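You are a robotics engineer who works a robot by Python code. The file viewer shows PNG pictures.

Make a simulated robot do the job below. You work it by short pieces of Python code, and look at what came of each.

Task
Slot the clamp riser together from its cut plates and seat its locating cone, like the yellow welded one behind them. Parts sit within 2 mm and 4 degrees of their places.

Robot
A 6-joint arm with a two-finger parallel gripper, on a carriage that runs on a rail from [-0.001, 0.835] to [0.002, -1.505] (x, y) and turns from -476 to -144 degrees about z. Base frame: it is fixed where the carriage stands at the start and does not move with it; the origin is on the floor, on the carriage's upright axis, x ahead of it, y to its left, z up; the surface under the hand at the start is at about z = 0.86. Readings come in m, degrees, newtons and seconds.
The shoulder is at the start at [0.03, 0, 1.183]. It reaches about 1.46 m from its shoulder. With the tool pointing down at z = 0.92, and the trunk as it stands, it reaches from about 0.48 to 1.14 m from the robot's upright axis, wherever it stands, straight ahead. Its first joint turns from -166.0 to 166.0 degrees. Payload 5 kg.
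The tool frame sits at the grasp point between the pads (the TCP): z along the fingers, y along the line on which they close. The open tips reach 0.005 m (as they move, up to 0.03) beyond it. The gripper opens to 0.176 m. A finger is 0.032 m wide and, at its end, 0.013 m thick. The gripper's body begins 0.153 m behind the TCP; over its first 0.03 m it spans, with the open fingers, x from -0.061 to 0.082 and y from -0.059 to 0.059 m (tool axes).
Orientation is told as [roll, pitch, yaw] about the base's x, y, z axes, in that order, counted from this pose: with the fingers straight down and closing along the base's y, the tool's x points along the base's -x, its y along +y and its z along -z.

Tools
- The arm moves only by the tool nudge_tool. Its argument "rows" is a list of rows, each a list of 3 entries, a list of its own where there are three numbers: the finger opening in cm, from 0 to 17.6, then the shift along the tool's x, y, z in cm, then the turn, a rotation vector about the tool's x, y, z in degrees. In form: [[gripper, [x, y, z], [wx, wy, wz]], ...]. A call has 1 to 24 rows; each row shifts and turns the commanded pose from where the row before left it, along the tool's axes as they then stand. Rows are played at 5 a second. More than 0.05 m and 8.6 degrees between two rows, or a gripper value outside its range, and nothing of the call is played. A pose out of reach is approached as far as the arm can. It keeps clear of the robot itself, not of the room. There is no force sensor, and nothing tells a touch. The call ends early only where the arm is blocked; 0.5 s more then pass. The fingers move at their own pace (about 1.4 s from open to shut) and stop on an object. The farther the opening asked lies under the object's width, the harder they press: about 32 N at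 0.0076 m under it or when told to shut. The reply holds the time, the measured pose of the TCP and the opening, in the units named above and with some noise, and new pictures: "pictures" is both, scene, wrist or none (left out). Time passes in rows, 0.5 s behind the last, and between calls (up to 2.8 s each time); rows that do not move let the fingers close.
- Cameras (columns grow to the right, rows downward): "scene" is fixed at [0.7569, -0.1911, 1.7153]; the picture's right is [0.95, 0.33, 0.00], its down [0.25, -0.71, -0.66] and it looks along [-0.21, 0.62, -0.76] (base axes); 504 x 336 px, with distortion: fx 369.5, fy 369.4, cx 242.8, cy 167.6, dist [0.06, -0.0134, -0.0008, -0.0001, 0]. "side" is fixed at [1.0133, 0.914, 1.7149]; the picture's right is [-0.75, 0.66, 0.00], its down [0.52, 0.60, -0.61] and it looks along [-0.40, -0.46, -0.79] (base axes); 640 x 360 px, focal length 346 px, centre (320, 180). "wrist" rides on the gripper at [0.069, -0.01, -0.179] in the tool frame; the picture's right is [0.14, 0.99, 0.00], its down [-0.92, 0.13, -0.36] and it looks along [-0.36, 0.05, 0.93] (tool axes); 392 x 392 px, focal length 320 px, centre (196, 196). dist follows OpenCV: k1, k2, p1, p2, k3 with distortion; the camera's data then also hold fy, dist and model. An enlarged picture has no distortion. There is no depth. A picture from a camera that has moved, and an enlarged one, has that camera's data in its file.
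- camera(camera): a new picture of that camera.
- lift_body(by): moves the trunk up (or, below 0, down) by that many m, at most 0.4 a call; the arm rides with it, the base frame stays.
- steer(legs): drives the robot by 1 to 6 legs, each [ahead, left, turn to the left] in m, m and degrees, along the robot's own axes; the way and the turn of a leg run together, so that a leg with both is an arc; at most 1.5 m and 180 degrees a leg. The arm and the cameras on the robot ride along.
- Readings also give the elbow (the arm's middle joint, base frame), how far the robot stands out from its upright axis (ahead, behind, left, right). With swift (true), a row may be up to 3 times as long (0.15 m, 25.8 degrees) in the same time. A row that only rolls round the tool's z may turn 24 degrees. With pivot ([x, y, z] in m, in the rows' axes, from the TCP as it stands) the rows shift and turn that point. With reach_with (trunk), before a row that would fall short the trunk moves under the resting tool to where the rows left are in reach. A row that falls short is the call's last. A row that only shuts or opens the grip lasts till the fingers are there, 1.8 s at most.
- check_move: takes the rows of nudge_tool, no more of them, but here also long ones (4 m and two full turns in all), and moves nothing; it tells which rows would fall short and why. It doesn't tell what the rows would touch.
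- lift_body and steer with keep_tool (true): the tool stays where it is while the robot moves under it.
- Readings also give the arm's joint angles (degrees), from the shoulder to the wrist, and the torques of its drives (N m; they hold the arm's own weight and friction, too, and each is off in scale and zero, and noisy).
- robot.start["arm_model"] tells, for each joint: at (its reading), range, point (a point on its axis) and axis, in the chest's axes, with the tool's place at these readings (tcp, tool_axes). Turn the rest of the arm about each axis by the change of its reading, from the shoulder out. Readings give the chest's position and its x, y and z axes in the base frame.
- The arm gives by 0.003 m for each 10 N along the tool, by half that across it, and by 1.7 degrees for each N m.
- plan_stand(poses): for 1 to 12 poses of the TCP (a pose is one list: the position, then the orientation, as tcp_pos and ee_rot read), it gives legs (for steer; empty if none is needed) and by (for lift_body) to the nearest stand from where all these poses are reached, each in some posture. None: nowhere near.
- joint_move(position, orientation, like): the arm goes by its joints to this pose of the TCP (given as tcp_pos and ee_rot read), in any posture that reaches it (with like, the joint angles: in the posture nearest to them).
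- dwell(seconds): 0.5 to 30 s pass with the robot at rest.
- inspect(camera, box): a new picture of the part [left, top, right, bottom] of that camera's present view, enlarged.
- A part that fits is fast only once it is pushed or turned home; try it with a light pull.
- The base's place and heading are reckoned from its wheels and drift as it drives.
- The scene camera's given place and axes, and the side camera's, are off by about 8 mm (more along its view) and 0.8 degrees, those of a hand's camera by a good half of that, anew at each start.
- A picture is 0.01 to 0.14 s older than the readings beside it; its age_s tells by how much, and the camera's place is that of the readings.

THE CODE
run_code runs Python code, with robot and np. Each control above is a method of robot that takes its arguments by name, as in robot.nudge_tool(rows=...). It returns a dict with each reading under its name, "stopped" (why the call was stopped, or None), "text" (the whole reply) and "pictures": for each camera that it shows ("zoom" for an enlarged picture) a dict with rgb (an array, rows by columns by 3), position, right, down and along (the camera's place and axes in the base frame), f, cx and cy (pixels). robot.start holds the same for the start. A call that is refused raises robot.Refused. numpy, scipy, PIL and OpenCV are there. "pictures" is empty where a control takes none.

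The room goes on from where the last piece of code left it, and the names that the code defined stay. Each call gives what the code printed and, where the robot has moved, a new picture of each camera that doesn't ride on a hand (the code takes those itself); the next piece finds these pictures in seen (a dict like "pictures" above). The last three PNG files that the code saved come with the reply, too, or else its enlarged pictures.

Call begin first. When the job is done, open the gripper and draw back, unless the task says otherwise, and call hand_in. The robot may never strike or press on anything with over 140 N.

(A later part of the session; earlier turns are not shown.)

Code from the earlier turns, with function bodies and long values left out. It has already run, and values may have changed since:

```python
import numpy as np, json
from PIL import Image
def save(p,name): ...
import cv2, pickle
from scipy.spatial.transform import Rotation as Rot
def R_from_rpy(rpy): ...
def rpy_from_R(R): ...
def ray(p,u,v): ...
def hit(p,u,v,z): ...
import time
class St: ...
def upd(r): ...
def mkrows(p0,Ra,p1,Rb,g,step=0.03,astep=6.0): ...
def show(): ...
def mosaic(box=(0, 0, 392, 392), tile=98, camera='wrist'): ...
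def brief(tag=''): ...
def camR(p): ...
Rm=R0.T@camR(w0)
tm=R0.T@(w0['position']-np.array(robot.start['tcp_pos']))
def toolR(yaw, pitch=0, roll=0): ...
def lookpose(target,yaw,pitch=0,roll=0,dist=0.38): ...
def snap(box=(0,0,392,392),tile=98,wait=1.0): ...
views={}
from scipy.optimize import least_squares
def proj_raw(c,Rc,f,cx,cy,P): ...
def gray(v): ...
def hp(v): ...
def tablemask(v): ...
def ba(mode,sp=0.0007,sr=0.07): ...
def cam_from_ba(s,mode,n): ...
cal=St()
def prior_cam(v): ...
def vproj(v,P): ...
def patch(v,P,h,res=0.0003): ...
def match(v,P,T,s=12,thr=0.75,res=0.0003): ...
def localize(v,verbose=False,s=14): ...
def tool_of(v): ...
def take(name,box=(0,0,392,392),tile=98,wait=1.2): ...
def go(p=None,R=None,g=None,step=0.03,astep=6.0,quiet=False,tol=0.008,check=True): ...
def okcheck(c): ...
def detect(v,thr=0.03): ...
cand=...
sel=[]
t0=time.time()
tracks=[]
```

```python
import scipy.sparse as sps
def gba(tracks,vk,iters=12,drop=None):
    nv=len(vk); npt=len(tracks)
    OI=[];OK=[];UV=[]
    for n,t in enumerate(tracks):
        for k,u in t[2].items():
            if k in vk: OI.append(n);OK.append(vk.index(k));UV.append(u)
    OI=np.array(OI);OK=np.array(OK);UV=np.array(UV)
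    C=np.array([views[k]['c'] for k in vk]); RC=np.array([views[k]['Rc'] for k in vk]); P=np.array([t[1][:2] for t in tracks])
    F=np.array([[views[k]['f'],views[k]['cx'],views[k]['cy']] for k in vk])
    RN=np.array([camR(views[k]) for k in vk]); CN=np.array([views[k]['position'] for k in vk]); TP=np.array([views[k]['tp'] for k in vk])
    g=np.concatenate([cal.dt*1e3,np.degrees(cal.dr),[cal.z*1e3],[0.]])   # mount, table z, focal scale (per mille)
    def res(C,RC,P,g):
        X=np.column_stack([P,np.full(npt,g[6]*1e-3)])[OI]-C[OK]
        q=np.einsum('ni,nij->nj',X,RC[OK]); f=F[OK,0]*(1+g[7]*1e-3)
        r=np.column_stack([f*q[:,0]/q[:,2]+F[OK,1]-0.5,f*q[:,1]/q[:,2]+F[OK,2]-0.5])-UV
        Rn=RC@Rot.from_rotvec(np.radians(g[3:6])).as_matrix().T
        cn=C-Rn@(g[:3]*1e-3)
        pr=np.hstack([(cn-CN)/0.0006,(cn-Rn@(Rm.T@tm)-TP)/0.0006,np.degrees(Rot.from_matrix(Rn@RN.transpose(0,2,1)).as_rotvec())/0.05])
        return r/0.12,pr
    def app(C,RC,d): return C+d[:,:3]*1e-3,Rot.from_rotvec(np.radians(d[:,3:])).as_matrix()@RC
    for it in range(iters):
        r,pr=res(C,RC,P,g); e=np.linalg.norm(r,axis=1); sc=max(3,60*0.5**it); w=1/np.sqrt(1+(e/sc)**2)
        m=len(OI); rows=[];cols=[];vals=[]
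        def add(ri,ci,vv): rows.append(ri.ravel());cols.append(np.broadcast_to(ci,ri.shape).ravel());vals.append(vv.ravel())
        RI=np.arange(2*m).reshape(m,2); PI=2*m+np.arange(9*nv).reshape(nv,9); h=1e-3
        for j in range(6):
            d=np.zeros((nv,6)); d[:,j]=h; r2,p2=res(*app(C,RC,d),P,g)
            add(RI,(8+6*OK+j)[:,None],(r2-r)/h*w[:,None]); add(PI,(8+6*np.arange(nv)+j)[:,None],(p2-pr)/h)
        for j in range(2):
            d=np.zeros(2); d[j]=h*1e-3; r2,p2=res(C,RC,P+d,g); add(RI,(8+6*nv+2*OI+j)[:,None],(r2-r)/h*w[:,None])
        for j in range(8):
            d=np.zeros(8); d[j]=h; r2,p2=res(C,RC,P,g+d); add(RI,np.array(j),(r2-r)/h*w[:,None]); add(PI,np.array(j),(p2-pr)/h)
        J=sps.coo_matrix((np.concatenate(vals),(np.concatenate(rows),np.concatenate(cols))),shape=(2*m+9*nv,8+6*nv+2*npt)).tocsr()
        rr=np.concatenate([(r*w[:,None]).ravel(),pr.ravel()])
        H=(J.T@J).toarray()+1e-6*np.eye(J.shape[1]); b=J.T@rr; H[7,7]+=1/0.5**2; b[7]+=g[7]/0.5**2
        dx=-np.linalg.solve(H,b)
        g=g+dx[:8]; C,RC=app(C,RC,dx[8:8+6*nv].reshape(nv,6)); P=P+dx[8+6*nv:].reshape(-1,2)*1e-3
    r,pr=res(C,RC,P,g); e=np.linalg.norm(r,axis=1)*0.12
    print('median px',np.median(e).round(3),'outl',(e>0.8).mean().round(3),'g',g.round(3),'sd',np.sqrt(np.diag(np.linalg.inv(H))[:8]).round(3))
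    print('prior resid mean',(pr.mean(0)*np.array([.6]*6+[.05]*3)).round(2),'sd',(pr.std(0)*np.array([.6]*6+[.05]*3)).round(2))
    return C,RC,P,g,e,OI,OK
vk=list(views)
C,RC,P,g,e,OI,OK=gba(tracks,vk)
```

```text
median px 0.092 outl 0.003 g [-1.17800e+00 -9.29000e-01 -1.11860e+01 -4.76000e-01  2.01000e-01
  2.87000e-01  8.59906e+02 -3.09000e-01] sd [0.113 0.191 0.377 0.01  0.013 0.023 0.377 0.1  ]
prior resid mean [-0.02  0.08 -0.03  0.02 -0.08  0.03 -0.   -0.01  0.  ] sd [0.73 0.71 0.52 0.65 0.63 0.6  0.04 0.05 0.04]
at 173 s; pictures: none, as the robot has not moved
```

```python
def apply_ba():
    for n,k in enumerate(vk): views[k]['c']=C[n]; views[k]['Rc']=RC[n]
    cal.dt=g[:3]*1e-3; cal.dr=np.radians(g[3:6]); cal.z=g[6]*1e-3
apply_ba()
tr2=[]
for n,t in enumerate(tracks):
    k=t[0]; X=np.array([P[n,0],P[n,1],cal.z]); T=patch(views[k],X,16)[0]; o={k:vproj(views[k],X)[0]}
    for k2,v in views.items():
        if k2==k: continue
        u=match(v,X,T,s=3,thr=0.8)
        if u is not None and np.linalg.norm(u-vproj(v,X)[0])<1.0: o[k2]=u
    if len(o)>=3: tr2.append((k,X,o,T))
tracks=tr2; print(len(tracks))
C,RC,P,g,e,OI,OK=gba(tracks,vk); apply_ba()
cal.fs=1+g[7]*1e-3
def vproj(v,P): return proj_raw(v['c'],v['Rc'],v['f']*cal.fs,v['cx'],v['cy'],P)
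MP=np.column_stack([P,np.full(len(P),cal.z)]); MT=[t[3] for t in tracks]
def localize(v,verbose=False,s=12):
    v['c'],v['Rc']=prior_cam(v); c0,Rc0=v['c'].copy(),v['Rc'].copy()
    for it in range(2):
        ms=[(n,match(v,P,T,s if it==0 else 3)) for n,(P,T) in enumerate(zip(MP,MT))]; ms=[m for m in ms if m[1] is not None]
        if len(ms)<4: print('localize: few matches',len(ms)); v['nm']=len(ms); return v
        idx=np.array([m[0] for m in ms]); uv=np.array([m[1] for m in ms])
        def f(x): return np.concatenate([(proj_raw(c0+x[:3]*1e-3,Rot.from_rotvec(np.radians(x[3:])).as_matrix()@Rc0,v['f']*cal.fs,v['cx'],v['cy'],MP[idx])-uv).ravel()/0.15,x[:3]/0.5,x[3:]/0.05])
        so=least_squares(f,np.zeros(6),loss='soft_l1',f_scale=2); so=least_squares(f,so.x,loss='cauchy',f_scale=3); x=so.x
        v['c']=c0+x[:3]*1e-3; v['Rc']=Rot.from_rotvec(np.radians(x[3:])).as_matrix()@Rc0
    r=np.linalg.norm(so.fun[:-6].reshape(-1,2),axis=1)*0.15
    v['nm']=int((r<1).sum()); v['sd']=np.sqrt(np.diag(np.linalg.inv(so.jac.T@so.jac)))
    if verbose: print('loc n',v['nm'],'med',np.median(r).round(2),'corr',x.round(2),'sd',v['sd'].round(2))
    return v
for k,v in views.items():
    p,R=tool_of(v)
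    if 'cp' in v: print(k,((p-v['cp'])*1e3).round(2),np.degrees(Rot.from_matrix(R@v['cR'].T).as_rotvec()).round(2),((p-v['tp'])*1e3).round(1))
def vray(v,u,w):
    d=v['Rc']@np.array([(u+0.5-v['cx'])/(v['f']*cal.fs),(w+0.5-v['cy'])/(v['f']*cal.fs),1]); return v['c'],d/np.linalg.norm(d)
def vhit(v,u,w,z):
    o,d=vray(v,u,w); return o+d*(z-o[2])/d[2]
def tri(*a):
    A=np.zeros((3,3)); b=np.zeros(3)
    for k,u,w in a:
        o,d=vray(views[k],u,w); M=np.eye(3)-np.outer(d,d); A+=M; b+=M@o
    X=np.linalg.solve(A,b); return X
for u,w in [(356,308),(1247,437),(1101,997),(347,908),(655,438),(683,441),(674,537),(646,534),(455,539),(577,555),(576,580),(454,564)]:
    print(vhit(views['l0'],u,w,0.865).round(4))
print('long0',tri(('r0',908,783),('r1',964,426),('r7',659,616)),tri(('r0',1269,827),('r1',1354,482),('r7',1064,667)))
print('top',tri(('t0',706,601),('t1',809,171)),tri(('t0',706,601),('t1',629,543)),tri(('t0',706,601),('y0',715,58)),tri(('t0',1071,646),('y0',1048,108)),tri(('t0',673,897),('y0',682,373)),tri(('t0',1009,935),('y0',996,417)))
print('cone tip',tri(('t0',505,784),('t1',697,805),('t2',702,876),('y0',531,178)))
```

```text
404
median px 0.092 outl 0.0 g [-1.19000e+00 -9.17000e-01 -1.11030e+01 -4.73000e-01  2.01000e-01
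  2.87000e-01  8.59871e+02 -3.90000e-01] sd [0.113 0.19  0.376 0.01  0.013 0.023 0.376 0.08 ]
prior resid mean [-0.02  0.08 -0.03  0.02 -0.08  0.03 -0.   -0.01  0.  ] sd [0.73 0.71 0.53 0.65 0.63 0.61 0.04 0.05 0.04]
r0 [ 37.59 -72.68  -2.49] [0.14 7.33 0.29] [-0.3  0.3 -0.9]
r1 [ 39.91 -72.82 -24.05] [0.11 7.07 0.37] [-1.  -0.6  0.2]
r4 [ 40.87 -73.3  -19.44] [-0.01  7.39  0.11] [ 0.3 -0.8  1. ]
r2 [ 38.44 -73.52 -29.48] [0.17 7.3  0.13] [ 0.4  0.3 -0.8]
r3 [ 37.25 -72.51 -41.47] [-0.09  7.32  0.34] [ 0.2 -0.4  0.2]
m0 [ 0.02 -0.46  0.76] [ 0.36  0.14 -0.05] [ 0.1 -0.2  0.8]
r5 [ 0.4  -0.55  1.27] [ 0.09  0.3  -0.1 ] [ 0.1 -0.5  1.3]
r6 [0.5  0.17 1.13] [0.17 0.06 0.  ] [ 0.7  0.5 -0.1]
r7 [0.68 1.15 1.75] [ 0.07  0.18 -0.11] [-0.8 -0.1 -0.9]
m1 [-1.02  0.31  2.16] [ 0.18 -0.05 -0.24] [-0.1 -1.2 -1. ]
t0 [-0.98  0.43  2.34] [ 0.15  0.12 -0.17] [0.7 0.2 0.2]
t1 [-0.81  0.83  1.41] [0.02 0.2  0.2 ] [-0.7  0.5  0. ]
t2 [ 0.38 -0.18  1.12] [-0.15  0.1  -0.13] [-0.4  1.2  0.2]
t3 [-0.27  0.13  1.3 ] [ 0.16  0.16 -0.03] [ 0.  -0.9  0.5]
y0 [-0.89  0.4   1.55] [0.1  0.1  0.15] [0.2 0.1 0.4]
h0 [-0.08  0.67  1.87] [0.11 0.11 0.16] [-1.6 -0.  -0.5]
l0 [-0.54 -0.17  0.81] [ 0.02  0.07 -0.04] [-1.2 -0.5  0.4]
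l1 [-1.31  0.85  1.56] [ 0.15  0.12 -0.05] [ 0.3  0.1 -0.3]
[0.7512 0.3597 0.865 ]
[0.6342 0.5107 0.865 ]
[0.7453 0.5973 0.865 ]
[0.8627 0.446  0.865 ]
[0.7259 0.4213 0.865 ]
[0.722 0.426 0.865]
[0.7383 0.439  0.865 ]
[0.7423 0.4342 0.865 ]
[0.7734 0.4053 0.865 ]
[0.7567 0.4266 0.865 ]
[0.761  0.4303 0.865 ]
[0.7778 0.4088 0.865 ]
long0 [0.65160236 0.71636137 0.94723934] [0.65125661 0.81446438 0.94720148]
top [0.62317347 0.23256387 1.02316856] [0.63856293 0.1804101  0.88636097] [0.63883592 0.18038732 0.88490127] [0.63823841 0.29168339 0.88544244] [0.73814446 0.18061087 0.88521721] [0.73781794 0.29242142 0.88553148]
cone tip [0.68828842 0.13085861 0.9248254 ]
at 173 s; pictures: none, as the robot has not moved
```

```python
print('L0',tri(('r0',912,769),('r1',964,426),('r7',661,598)),tri(('r0',1275,814),('r1',1354,482),('r7',1068,648)))
print('S1',tri(('r0',897,899),('r1',959,631),('r7',668,771)),tri(('r0',1189,932),('r1',1298,678),('r7',998,810)))
print('L2',tri(('r0',849,1001),('r1',907,825),('r7',635,911)),tri(('r0',1157,1036),('r1',1291,873),('r7',980,950)))
print('S3',tri(('r0',841,1093),('r1',903,1021),('r7',645,1035)),tri(('r0',1093,1120),('r1',1236,1061),('r7',926,1065)))
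def rectify(v,O,ex,ey,xr,yr,res=0.1e-3,grid=None):
    a=np.arange(xr[0],xr[1],res); b=np.arange(yr[1],yr[0],-res); A,B=np.meshgrid(a,b)
    G=np.array(O)+A.reshape(-1,1)*np.array(ex)+B.reshape(-1,1)*np.array(ey)
    uv=vproj(v,G).astype(np.float32).reshape(len(b),len(a),2)
    im=cv2.remap(np.asarray(v['rgb']).astype(np.uint8),uv[...,0],uv[...,1],cv2.INTER_CUBIC)
    if grid:
        im=np.ascontiguousarray(im)
        for x in np.arange(np.ceil(xr[0]/grid)*grid,xr[1],grid):
            for y in np.arange(np.ceil(yr[0]/grid)*grid,yr[1],grid):
                cv2.circle(im,(int(round((x-xr[0])/res)),int(round((yr[1]-y)/res))),1,(255,0,0),-1)
            cv2.putText(im,str(int(round(x*1e3))),(int((x-xr[0])/res)-10,12),0,0.4,(255,255,0))
        for y in np.arange(np.ceil(yr[0]/grid)*grid,yr[1],grid): cv2.putText(im,str(int(round(y*1e3))),(0,int((yr[1]-y)/res)+4),0,0.4,(255,255,0))
    return im
def gam(im,g=0.6): return (255*(im/255.)**g).astype(np.uint8)
```

```text
L0 [0.65017504 0.71687674 0.94240231] [0.64979503 0.81643436 0.942241  ]
S1 [0.70011295 0.72259845 0.94289547] [0.70023188 0.81057128 0.94198095]
L2 [0.75019054 0.71681924 0.94239349] [0.74975255 0.81694379 0.94252184]
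S3 [0.80039962 0.72281091 0.94233028] [0.80040777 0.81108285 0.94191786]
at 173 s; pictures: none, as the robot has not moved
```

```python
a=rectify(views['r0'],[0.650,0.7667,0.865],[0,1,0],[0,0,1],(-0.085,0.085),(-0.006,0.09),0.11e-3,0.01)
b=rectify(views['r7'],[0.650,0.7667,0.865],[0,1,0],[0,0,1],(-0.085,0.085),(-0.006,0.09),0.11e-3,0.01)
Image.fromarray(gam(np.vstack([a,b]))).save('a.png')
a=rectify(views['r7'],[0.7002,0.7667,0.865],[0,1,0],[0,0,1],(-0.085,0.085),(-0.006,0.09),0.11e-3,0.01)
b=rectify(views['r3'],[0.8054,0.7667,0.865],[0,1,0],[0,0,1],(-0.085,0.085),(-0.006,0.09),0.11e-3,0.01)
Image.fromarray(gam(np.vstack([a,b]))).save('b.png')
```

```text
at 173 s; pictures: a.png, b.png
```

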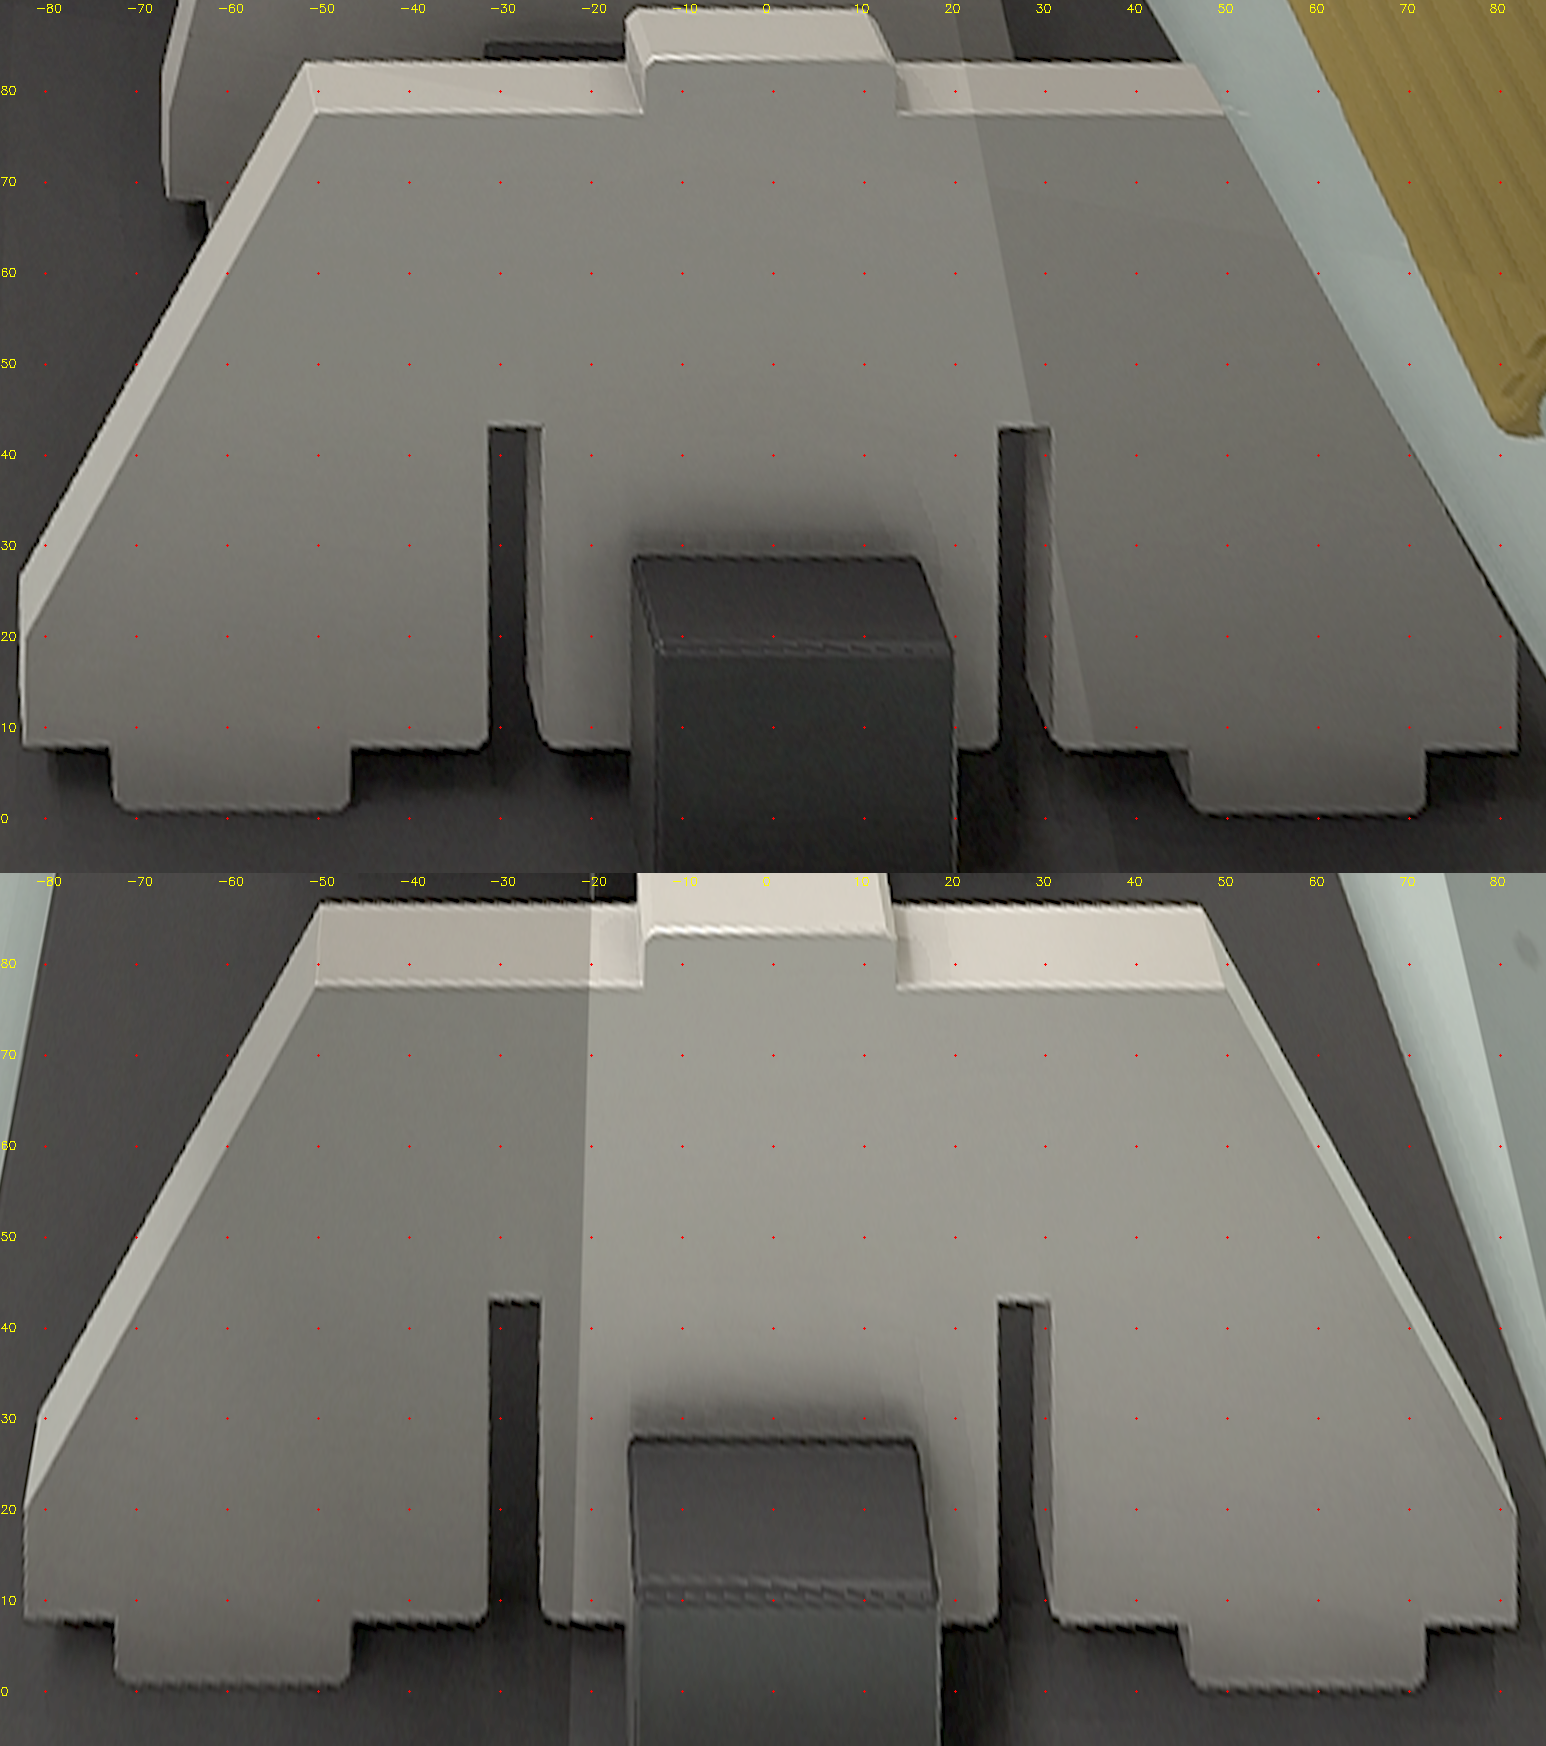

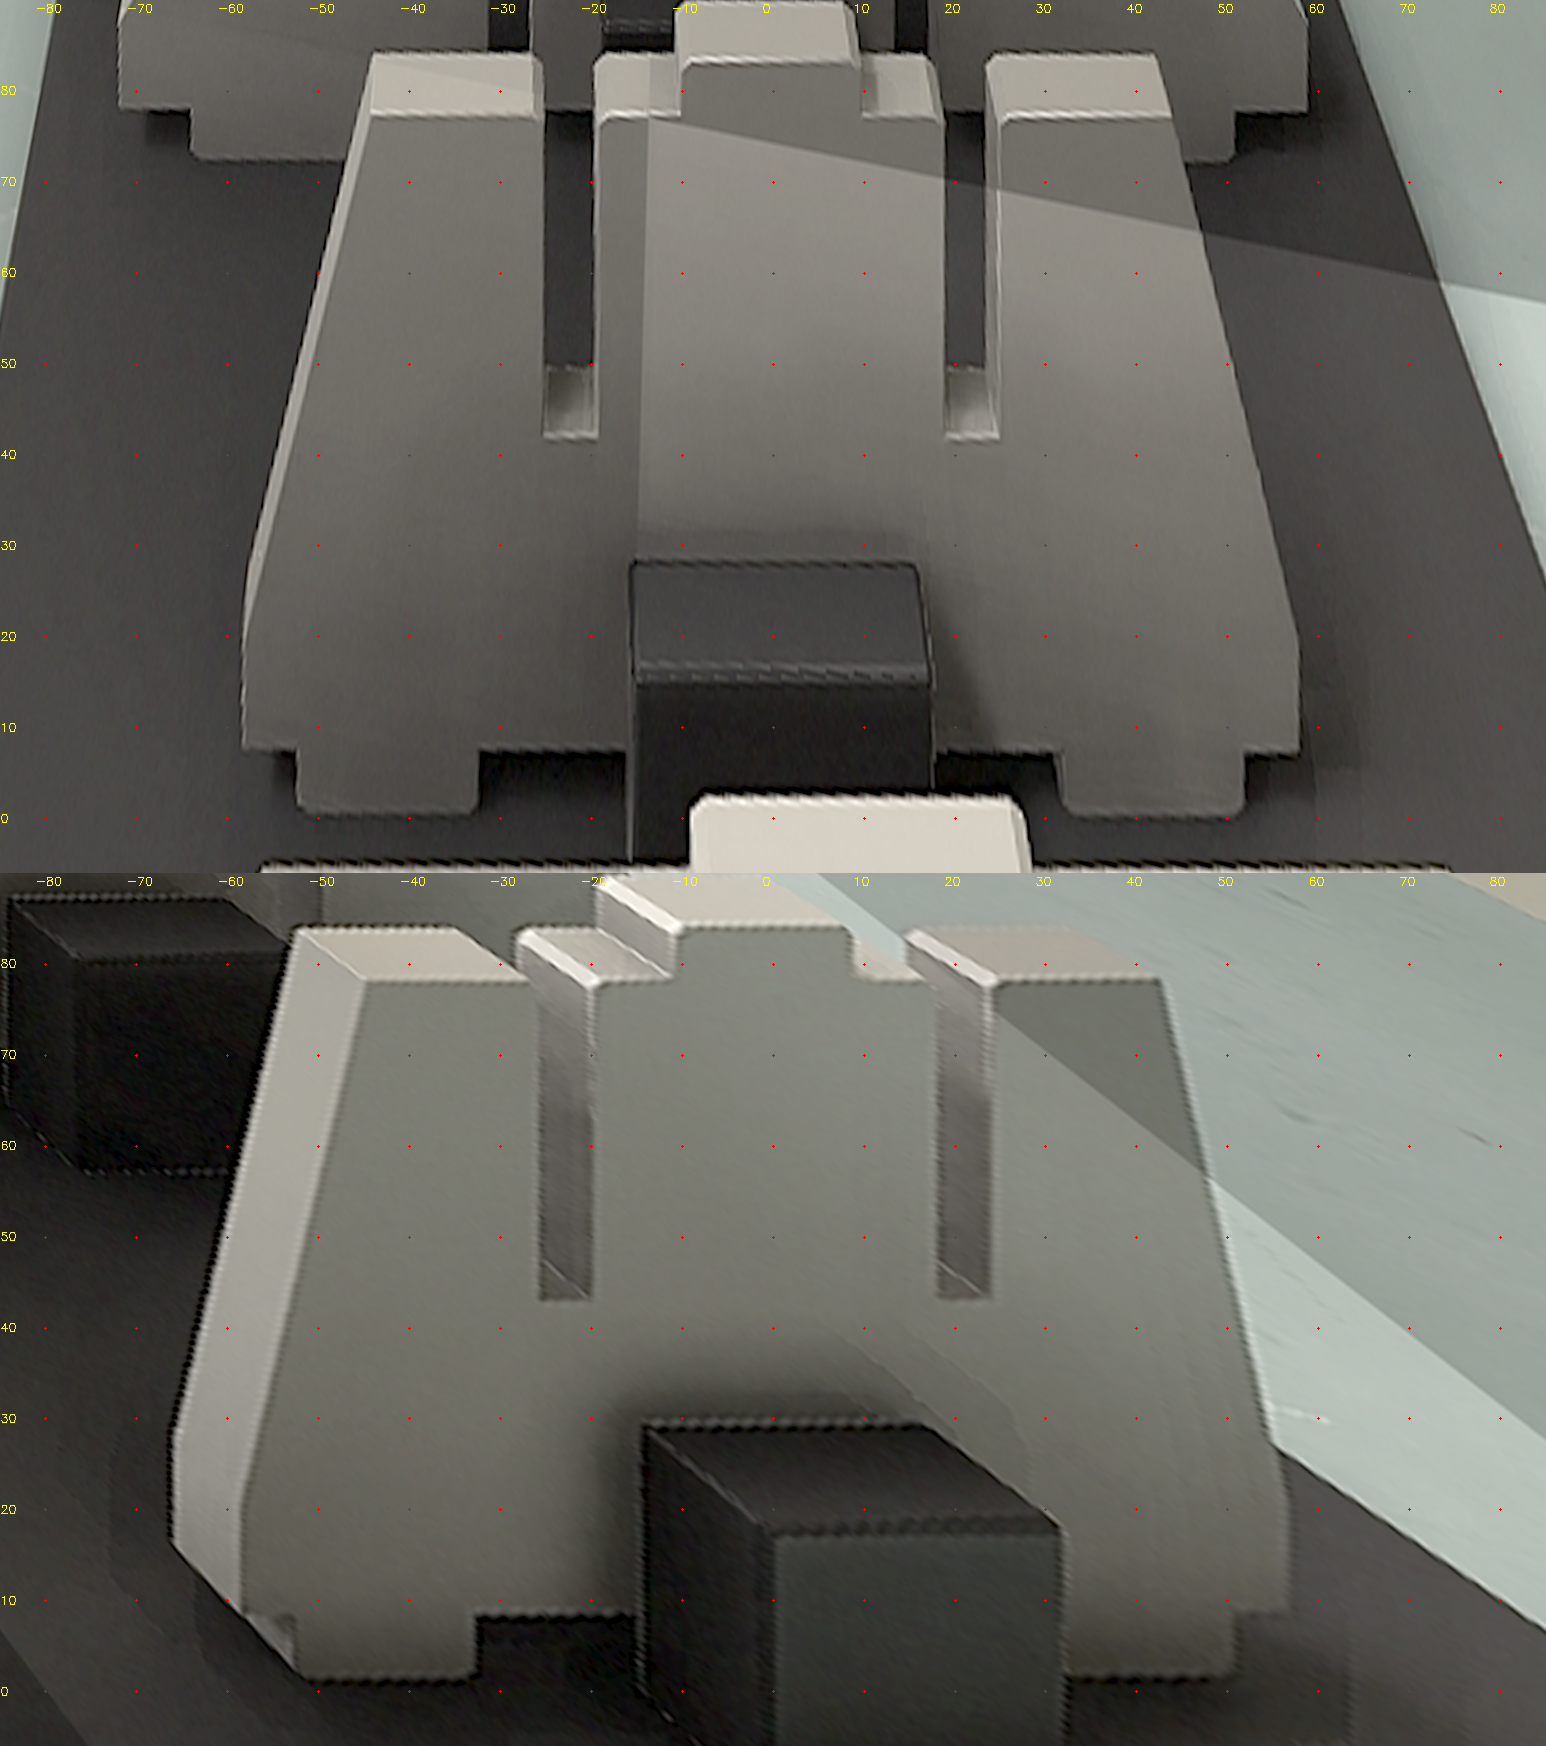

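```python
from scipy.ndimage import map_coordinates
# shapes in mm. upright plates: local x along, y through the thickness, z up from the bottom shoulder. flat plates: z=0 on the top face.
SH=dict(t=5.0,H=70.,td=6.8,tt=5.7,
  La=82.,Lb=50.,Lh=12.,Lt0=46.,Lt1=72.,Ln=28.,Lnw=6.,Lnd=35.5,Ltt=14.,
  Sa=58.,Sb=44.,Sh=12.,St0=32.,St1=52.,Sn=22.,Snw=6.,Snd=34.5,Stt=10.,
  Bx=95.,By=70.,Bt=7.,Bsx=28.,Bsy=42.,Bsl=21.,Bsw=6.,Blx=59.,Bly=22.,Bll=27.,Blw=6.,
  Tx=56.,Ty=50.,Tt=6.,Tsx=28.,Tsl=21.,Tsw=6.,Tly=22.,Tll=29.,Tlw=6.,Tr=10.4)
def rectp(cx,cy,lx,ly): return np.array([[cx-lx/2,cy-ly/2],[cx+lx/2,cy-ly/2],[cx+lx/2,cy+ly/2],[cx-lx/2,cy+ly/2]])
def loops(kind,s):
    c=1.0
    if kind=='L':
        n0,n1=s['Ln']-s['Lnw']/2,s['Ln']+s['Lnw']/2
        h=[(n0-c,0),(n0,c),(n0,s['Lnd']),(n1,s['Lnd']),(n1,c),(n1+c,0),(s['Lt0'],0),(s['Lt0'],-s['td']+c),(s['Lt0']+c,-s['td']),(s['Lt1']-c,-s['td']),(s['Lt1'],-s['td']+c),(s['Lt1'],0),(s['La'],0),(s['La'],s['Lh']),(s['Lb'],s['H']),(s['Ltt'],s['H']),(s['Ltt'],s['H']+s['tt']-c),(s['Ltt']-c,s['H']+s['tt'])]
    if kind=='S':
        n0,n1=s['Sn']-s['Snw']/2,s['Sn']+s['Snw']/2; H=s['H']
        h=[(s['St0'],0),(s['St0'],-s['td']+c),(s['St0']+c,-s['td']),(s['St1']-c,-s['td']),(s['St1'],-s['td']+c),(s['St1'],0),(s['Sa'],0),(s['Sa'],s['Sh']),(s['Sb'],H),(n1+c,H),(n1,H-c),(n1,s['Snd']),(n0,s['Snd']),(n0,H-c),(n0-c,H),(s['Stt'],H),(s['Stt'],H+s['tt']-c),(s['Stt']-c,H+s['tt'])]
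    if kind in 'LS':
        h=np.array(h,float); return [np.vstack([h,h[::-1]*[-1,1]])],(-s['t']/2,s['t']/2)
    if kind=='B':
        return [rectp(0,0,2*s['Bx'],2*s['By'])]+[rectp(a*s['Bsx'],b*s['Bsy'],s['Bsw'],s['Bsl']) for a in(-1,1) for b in(-1,1)]+[rectp(a*s['Blx'],b*s['Bly'],s['Bll'],s['Blw']) for a in(-1,1) for b in(-1,1)],(-s['Bt'],0)
    if kind=='T':
        an=np.arange(24)*np.pi/12
        return [rectp(0,0,2*s['Tx'],2*s['Ty'])]+[rectp(a*s['Tsx'],0,s['Tsw'],s['Tsl']) for a in(-1,1)]+[rectp(0,b*s['Tly'],s['Tll'],s['Tlw']) for b in(-1,1)]+[np.column_stack([np.cos(an),np.sin(an)])*s['Tr']],(-s['Tt'],0)
def lift3(kind,q,e):
    e=np.broadcast_to(e,len(q))
    return (np.column_stack([q[:,0],e,q[:,1]]) if kind in 'LS' else np.column_stack([q[:,0],q[:,1],e]))*1e-3
def edges(kind,s):
    ls,(e0,e1)=loops(kind,s); A=[];B=[]
    for l in ls:
        n=np.roll(l,-1,0)
        for e in(e0,e1): A.append(lift3(kind,l,e)); B.append(lift3(kind,n,e))
        if len(l)!=24: A.append(lift3(kind,l,e0)); B.append(lift3(kind,l,e1))
    return np.vstack(A),np.vstack(B)
class Part:
    def __init__(s,kind,p,R): s.kind=kind; s.p=np.array(p,float); s.R=np.array(R,float)
    def w(s,q): return s.p+np.asarray(q,float)@s.R.T
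    def __repr__(s): return '%s p %s rpy %s'%(s.kind,(s.p*1e3).round(2),Rot.from_matrix(s.R).as_euler('xyz',degrees=True).round(2))
def Rz(a): return Rot.from_euler('z',a,degrees=True).as_matrix()
def solidmask(kind):
    ls,e=loops(kind,SH); m=np.zeros((2200,2200),np.uint8)
    cv2.fillPoly(m,[np.round((ls[0]+110)*10).astype(np.int32)],1)
    for l in ls[1:]: cv2.fillPoly(m,[np.round((l+110)*10).astype(np.int32)],0)
    return cv2.erode(m,np.ones((3,3),np.uint8)),e
def blocked(part,X,c,sm=None):
    m,(e0,e1)=sm or solidmask(part.kind); e0+=0.1; e1-=0.1
    q=(X-part.p)@part.R*1e3; d=(c-X)@part.R; d/=np.linalg.norm(d,axis=1)[:,None]
    o=[0,2,1] if part.kind in 'LS' else [0,1,2]; q=q[:,o]; d=d[:,o]
    dz=np.where(abs(d[:,2])<1e-6,1e-6,d[:,2]); ta=(e0-q[:,2])/dz; tb=(e1-q[:,2])/dz
    t0=np.clip(np.minimum(ta,tb),0,220); t1=np.clip(np.maximum(ta,tb),0,220); out=np.zeros(len(X),bool)
    for f in np.linspace(0,1,60):
        t=t0+(t1-t0)*f; ij=np.clip(np.round((q[:,:2]+d[:,:2]*t[:,None]+110)*10).astype(int),0,2199)
        out|=(m[ij[:,1],ij[:,0]]>0)&(t1>t0)
    return out
def nongray(v):
    if 'ng' not in v:
        a=cv2.GaussianBlur(np.asarray(v['rgb']).astype(np.float32),(0,0),1.5)+2
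        v['ng']=cv2.dilate(((a[...,0]>a[...,2]*1.7)&(a[...,0]>30)).astype(np.uint8),np.ones((7,7),np.uint8)); v['g']=gray(v)
    return v['ng']
def find_edges(v,part,occ,srch,minlen=2.5,minc=3.0,efilter=None,spacing=1.2):
    A,B=edges(part.kind,SH); L=np.linalg.norm(B-A,axis=1)*1e3; ei=[];fr=[]
    for i,l in enumerate(L):
        if l<minlen: continue
        n=max(1,int((l-1.6)/spacing)); ei+=[i]*n; fr+=list((0.8+(l-1.6)*(np.arange(n)+0.5)/n)/l)
    ei=np.array(ei);fr=np.array(fr); q=A[ei]+(B-A)[ei]*fr[:,None]; X=part.w(q)
    keep=np.ones(len(X),bool)
    if efilter is not None: keep&=efilter(q*1e3)
    for o in [part]+[o for o in occ if o is not part]: keep&=~blocked(o,X,v['c'])
    keep&=(X-v['c'])@v['Rc'][:,2]>0.02
    ei,fr,X=ei[keep],fr[keep],X[keep]
    uv=vproj(v,X); t=vproj(v,X+((B-A)[ei]/L[ei,None])@part.R.T)-uv; tl=np.linalg.norm(t,axis=1); t/=tl[:,None]+1e-9; nrm=t[:,::-1]*[1,-1]
    ng=nongray(v); H,W=ng.shape
    ok=(uv[:,0]>srch+4)&(uv[:,0]<W-srch-5)&(uv[:,1]>srch+4)&(uv[:,1]<H-srch-5)&(tl>0.5)
    iu=np.clip(uv.round().astype(int),0,[W-1,H-1]); ok&=ng[iu[:,1],iu[:,0]]==0
    if 'excl' in v: ok&=v['excl'][iu[:,1],iu[:,0]]==0
    # drop samples that have another visible edge close by
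    from scipy.spatial import cKDTree
    vis=cKDTree(uv) if len(uv) else None
    if len(uv):
        for i,js in enumerate(vis.query_ball_point(uv,7)):
            for j in js:
                if ei[j]!=ei[i] and abs(t[j]@t[i])>0.9 and 0.4<abs((uv[j]-uv[i])@nrm[i])<3.0 and abs((uv[j]-uv[i])@t[i])<4: ok[i]=False
    sx=np.arange(-srch-1,srch+1.01,0.25)
    if v.get('seam',True):
        a=np.floor((uv+nrm*(srch+2)+0.5)/392); b=np.floor((uv-nrm*(srch+2)+0.5)/392); ok&=(a==b).all(1)
    ei,fr,uv,t,nrm=ei[ok],fr[ok],uv[ok],t[ok],nrm[ok]
    if not len(ei): return ei,fr,uv,nrm,np.zeros(0)
    pr=0
    for k in(-2,-1,0,1,2):
        pts=uv[:,None]+nrm[:,None]*sx[None,:,None]+t[:,None]*k
        pr=pr+map_coordinates(v['g'],[pts[...,1],pts[...,0]],order=1)/5
    gr=abs(pr[:,8:]-pr[:,:-8]); xs=sx[4:-4]
    gs=gr*np.exp(-0.5*(xs/(srch*1.2))**2); j=gs.argmax(1); i=np.arange(len(j)); ok=(j>0)&(j<len(xs)-1); j=np.clip(j,1,len(xs)-2)
    j=np.clip(j+np.where(gr[i,j+1]>gr[i,j],1,0)-np.where(gr[i,j-1]>gr[i,j],1,0),1,len(xs)-2)
    g0,g1,g2=gr[i,j-1],gr[i,j],gr[i,j+1]; den=g0-2*g1+g2; off=xs[j]+0.25*np.clip(0.5*(g0-g2)/np.where(den<-1e-6,den,-1),-1,1)
    ok&=g1>minc
    return ei[ok],fr[ok],(uv+nrm*off[:,None])[ok],nrm[ok],np.clip(g1[ok]/15,0.3,1)
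def fit(parts,vs,occ=(),shape=(),srchs=(8,4,2.5,2),prior=(3,3,3,2,2,2),verbose=True,efilter=None):
    # parts: list of Part; vs: list of views; shape: names in SH that are fitted too
    P0=[(p.p.copy(),p.R.copy()) for p in parts]; S0=np.array([SH[k] for k in shape]); x=np.zeros(6*len(parts)+len(shape)); prior=np.array(prior,float)
    def setx(x):
        for n,p in enumerate(parts):
            p.p=P0[n][0]+P0[n][1]@x[6*n:6*n+3]*1e-3; p.R=P0[n][1]@Rot.from_rotvec(np.radians(x[6*n+3:6*n+6])).as_matrix()
        for k,a,b in zip(shape,S0,x[6*len(parts):]): SH[k]=a+b
    for sr in srchs:
        M=[(p,v,find_edges(v,p,list(parts)+list(occ),sr,efilter=efilter)) for p in parts for v in vs]; M=[m for m in M if len(m[2][0])]
        def raw(x):
            setx(x); E={k:edges(k,SH) for k in set(p.kind for p in parts)}; r=[]
            for p,v,(ei,fr,uv,nrm,w) in M:
                A,B=E[p.kind]; r.append(((vproj(v,p.w(A[ei]+(B-A)[ei]*fr[:,None]))-uv)*nrm).sum(1))
            return np.concatenate(r)
        W=np.concatenate([m[2][4] for m in M])
        for it in range(4):
            r=raw(x); w=W/np.sqrt(1+(r/(sr/4))**2)/0.8
            pw=np.concatenate([np.tile(1/prior,len(parts)),np.ones(len(shape))/1.5])
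            J=np.column_stack([(raw(x+1e-3*np.eye(len(x))[k])-r)/1e-3 for k in range(len(x))])*w[:,None]
            Hh=J.T@J+np.diag(pw**2); x=x-np.linalg.solve(Hh,J.T@(r*w)+pw**2*x)
        r=raw(x)
    sd=np.sqrt(np.diag(np.linalg.inv(Hh)))
    if verbose:
        print('fit n',len(r),'med',np.median(abs(r)).round(2))
        for n,p in enumerate(parts): print('  ',p,'d',x[6*n:6*n+6].round(2),'sd',sd[6*n:6*n+6].round(2))
        if shape: print('  ',{k:round(float(SH[k]),2) for k in shape})
    return M
def overlay(v,parts,occ=(),box=None,scale=1,col=(255,0,0),gamma=0.7):
    im=gam(np.asarray(v['rgb']),gamma); H,W=im.shape[:2]
    l,t,r,b=[int(a) for a in (box or (0,0,W,H))]; l=max(l,0);t=max(t,0)
    im=np.ascontiguousarray(cv2.resize(im[t:b,l:r],None,fx=scale,fy=scale,interpolation=cv2.INTER_CUBIC))
    for p in parts:
        A,B=edges(p.kind,SH); q=np.vstack([a+(b_-a)*np.linspace(0,1,max(2,int(np.linalg.norm(b_-a)/0.0012)))[:,None] for a,b_ in zip(A,B)]); X=p.w(q); k=np.ones(len(X),bool)
        for o in list(parts)+list(occ): k&=~blocked(o,X,v['c'])
        for u in (vproj(v,X[k])-[l,t]+0.5)*scale-0.5:
            if abs(u).max()<1e4: cv2.circle(im,(int(u[0]*16),int(u[1]*16)),12,col,-1,cv2.LINE_AA,4)
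    return im
base=Part('B',[0.7484,0.4784,0.867],Rz(-52.2))
bv=[views[k] for k in ['v0','v1','v2','v3','v4','v5','v6','v7','l0','l1']]
t0=time.time()
fit([base],bv,shape=['Bx','By','Bt','Bsx','Bsy','Bsl','Bsw','Blx','Bly','Bll','Blw'],srchs=(10,6,3,2)); print(time.time()-t0)
Image.fromarray(overlay(views['l0'],[base],box=(320,280,1280,1030),scale=1.6)).save('a.png')
```

```text
fit n 15110 med 0.11
   B p [747.92 477.77 867.52] rpy [-3.000e-02  1.000e-02 -5.234e+01] d [ 0.2  -0.76  0.52 -0.03  0.01 -0.14] sd [0.   0.   0.01 0.01 0.01 0.  ]
   {'Bx': 94.9, 'By': 69.99, 'Bt': 0.0, 'Bsx': 28.03, 'Bsy': 42.06, 'Bsl': 20.95, 'Bsw': 6.09, 'Blx': 59.05, 'Bly': 22.01, 'Bll': 27.05, 'Blw': 6.0}
7.228569746017456
at 173 s; pictures: a.png
```

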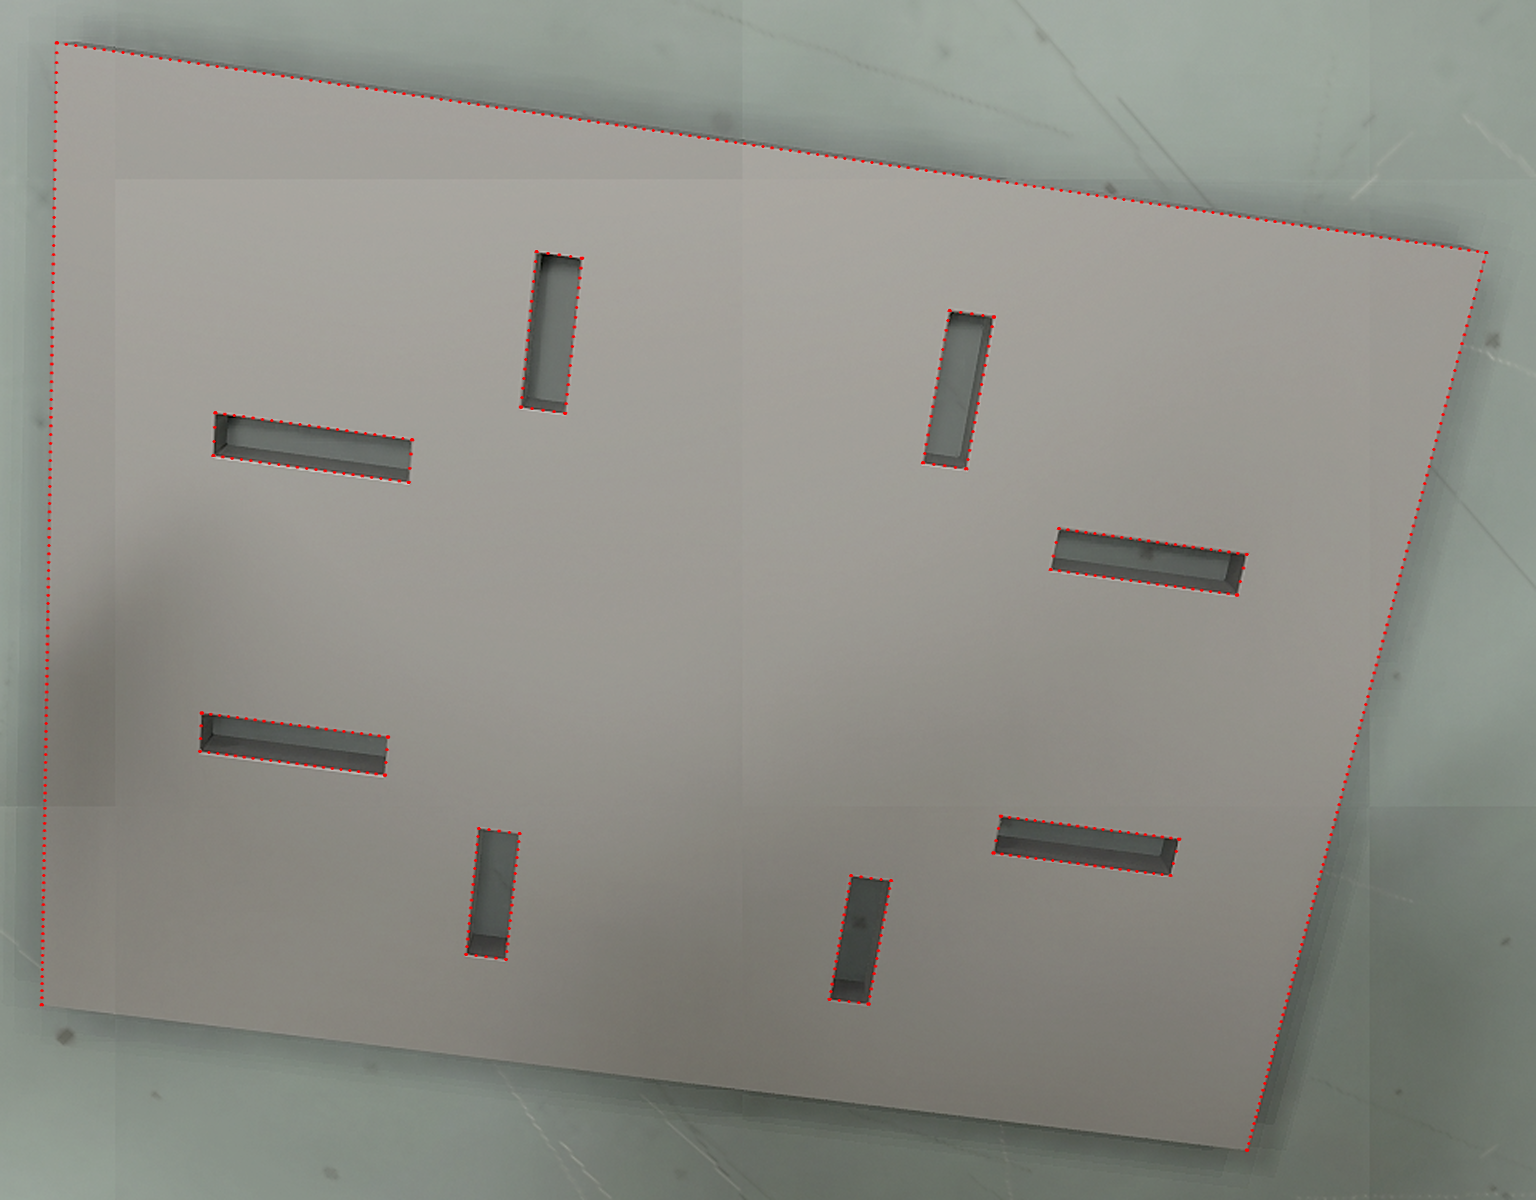

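```python
SH.update(Bx=95.,By=70.,Bt=8.,Bsx=28.,Bsy=42.,Bsl=21.,Bsw=6.,Blx=59.,Bly=22.,Bll=27.,Blw=6.)
toponly=lambda q:q[:,2]>-0.01
fit([base],bv,srchs=(3,2),efilter=toponly)
for k in ['l0','l1','v2','v4']:
    b2=Part('B',base.p,base.R); fit([b2],[views[k]],srchs=(2,2),efilter=toponly)
L0=Part('L',[0.6525,0.7665,0.8724],Rz(90)); S1=Part('S',[0.7027,0.7665,0.8724],Rz(90)); L2=Part('L',[0.7525,0.7667,0.8724],Rz(90)); S3=Part('S',[0.8029,0.7667,0.8724],Rz(90))
rv_=[views[k] for k in ['r0','r1','r2','r3','r4','r5','r6','r7']]
notblock=lambda q:~((abs(q[:,0])<24)&(q[:,2]<25))
fit([L0,S1,L2,S3],rv_,srchs=(4,3),efilter=notblock)
fit([L0,S1,L2,S3],rv_,shape=['t','H','td','tt','La','Lb','Lh','Lt0','Lt1','Ln','Lnw','Lnd','Ltt','Sa','Sb','Sh','St0','St1','Sn','Snw','Snd','Stt'],srchs=(3,2,2),efilter=notblock)
Image.fromarray(overlay(views['r7'],[L0,S1,L2,S3],box=(520,420,1180,1100),scale=2.2)).save('a.png')
top=Part('T',[0.6882,0.2363,0.8855],Rz(90))
tv=[views[k] for k in ['t0','t1','t2','t3','y0']]
fit([top],tv,shape=['Tx','Ty','Tsx','Tsl','Tsw','Tly','Tll','Tlw','Tr'],srchs=(6,3,2,2),efilter=toponly)
Image.fromarray(overlay(views['t2'],[top],box=(540,240,1000,900),scale=2)).save('b.png')
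```

```text
fit n 8728 med 0.15
   B p [747.95 477.75 867.48] rpy [-1.000e-02  4.000e-02 -5.234e+01] d [ 0.03  0.01 -0.05  0.02  0.04  0.  ] sd [0.   0.   0.01 0.01 0.01 0.  ]
fit n 870 med 0.13
   B p [747.96 477.8  867.28] rpy [ 1.800e-01  1.000e-02 -5.234e+01] d [-0.03  0.04 -0.2   0.19 -0.03 -0.01] sd [0.02 0.01 0.04 0.03 0.03 0.01]
fit n 875 med 0.19
   B p [747.99 477.75 867.42] rpy [ -0.14   0.23 -52.34] d [ 0.03  0.03 -0.05 -0.13  0.19 -0.  ] sd [0.01 0.01 0.04 0.05 0.03 0.01]
fit n 887 med 0.2
   B p [747.91 477.8  867.2 ] rpy [-3.000e-02 -1.200e-01 -5.234e+01] d [-0.06  0.   -0.28 -0.02 -0.16 -0.  ] sd [0.02 0.02 0.06 0.08 0.06 0.01]
fit n 862 med 0.11
   B p [748.01 477.66 867.42] rpy [-1.000e-02 -5.000e-02 -5.235e+01] d [ 0.11 -0.01 -0.06 -0.01 -0.09 -0.01] sd [0.05 0.01 0.06 0.04 0.03 0.01]
fit n 13950 med 0.18
   L p [652.37 766.34 872.78] rpy [-1.00e-02 -2.00e-02  9.01e+01] d [-0.16  0.13  0.38 -0.01 -0.02  0.1 ] sd [0.01 0.01 0.01 0.01 0.02 0.01]
   S p [702.42 766.41 872.75] rpy [-2.00e-02 -0.00e+00  9.01e+01] d [-0.09  0.28  0.35 -0.02 -0.    0.1 ] sd [0.02 0.01 0.02 0.01 0.02 0.01]
   L p [752.47 766.5  872.77] rpy [-2.000e-02  0.000e+00  9.008e+01] d [-0.2   0.03  0.37 -0.02  0.    0.08] sd [0.01 0.01 0.01 0.01 0.02 0.01]
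   S p [802.53 766.57 872.74] rpy [-3.000e-02  4.000e-02  9.007e+01] d [-0.13  0.37  0.34 -0.03  0.04  0.07] sd [0.02 0.01 0.02 0.01 0.02 0.01]
fit n 14107 med 0.13
   L p [652.37 766.35 872.9 ] rpy [-1.00e-02 -2.00e-02  9.01e+01] d [ 0.01 -0.    0.12  0.   -0.01  0.  ] sd [0.01 0.01 0.03 0.01 0.02 0.01]
   S p [702.42 766.41 872.89] rpy [-1.00e-02 -1.00e-02  9.01e+01] d [ 0.    0.    0.14  0.   -0.01 -0.  ] sd [0.02 0.01 0.03 0.01 0.02 0.01]
   L p [752.46 766.5  872.9 ] rpy [-1.000e-02 -2.000e-02  9.009e+01] d [ 0.    0.01  0.13  0.01 -0.02  0.01] sd [0.01 0.01 0.03 0.01 0.02 0.01]
   S p [802.52 766.57 872.87] rpy [-3.000e-02  4.000e-02  9.008e+01] d [ 0.    0.01  0.13  0.01 -0.    0.01] sd [0.02 0.01 0.04 0.01 0.02 0.01]
   {'t': 4.94, 'H': 69.8, 'td': 6.93, 'tt': 5.98, 'La': 82.0, 'Lb': 50.0, 'Lh': 11.89, 'Lt0': 46.16, 'Lt1': 72.03, 'Ln': 28.03, 'Lnw': 5.96, 'Lnd': 35.34, 'Ltt': 13.88, 'Sa': 57.97, 'Sb': 43.97, 'Sh': 11.82, 'St0': 32.17, 'St1': 52.02, 'Sn': 22.01, 'Snw': 5.98, 'Snd': 34.45, 'Stt': 9.87}
fit n 2639 med 0.17
   T p [688.27 235.96 885.62] rpy [-1.900e-01 -7.000e-02  9.009e+01] d [-0.34 -0.07  0.12 -0.19 -0.07  0.09] sd [0.01 0.01 0.02 0.05 0.03 0.01]
   {'Tx': 55.96, 'Ty': 49.77, 'Tsx': 28.02, 'Tsl': 20.98, 'Tsw': 5.93, 'Tly': 22.03, 'Tll': 29.0, 'Tlw': 5.98, 'Tr': 10.52}
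at 173 s; pictures: a.png, b.png
```

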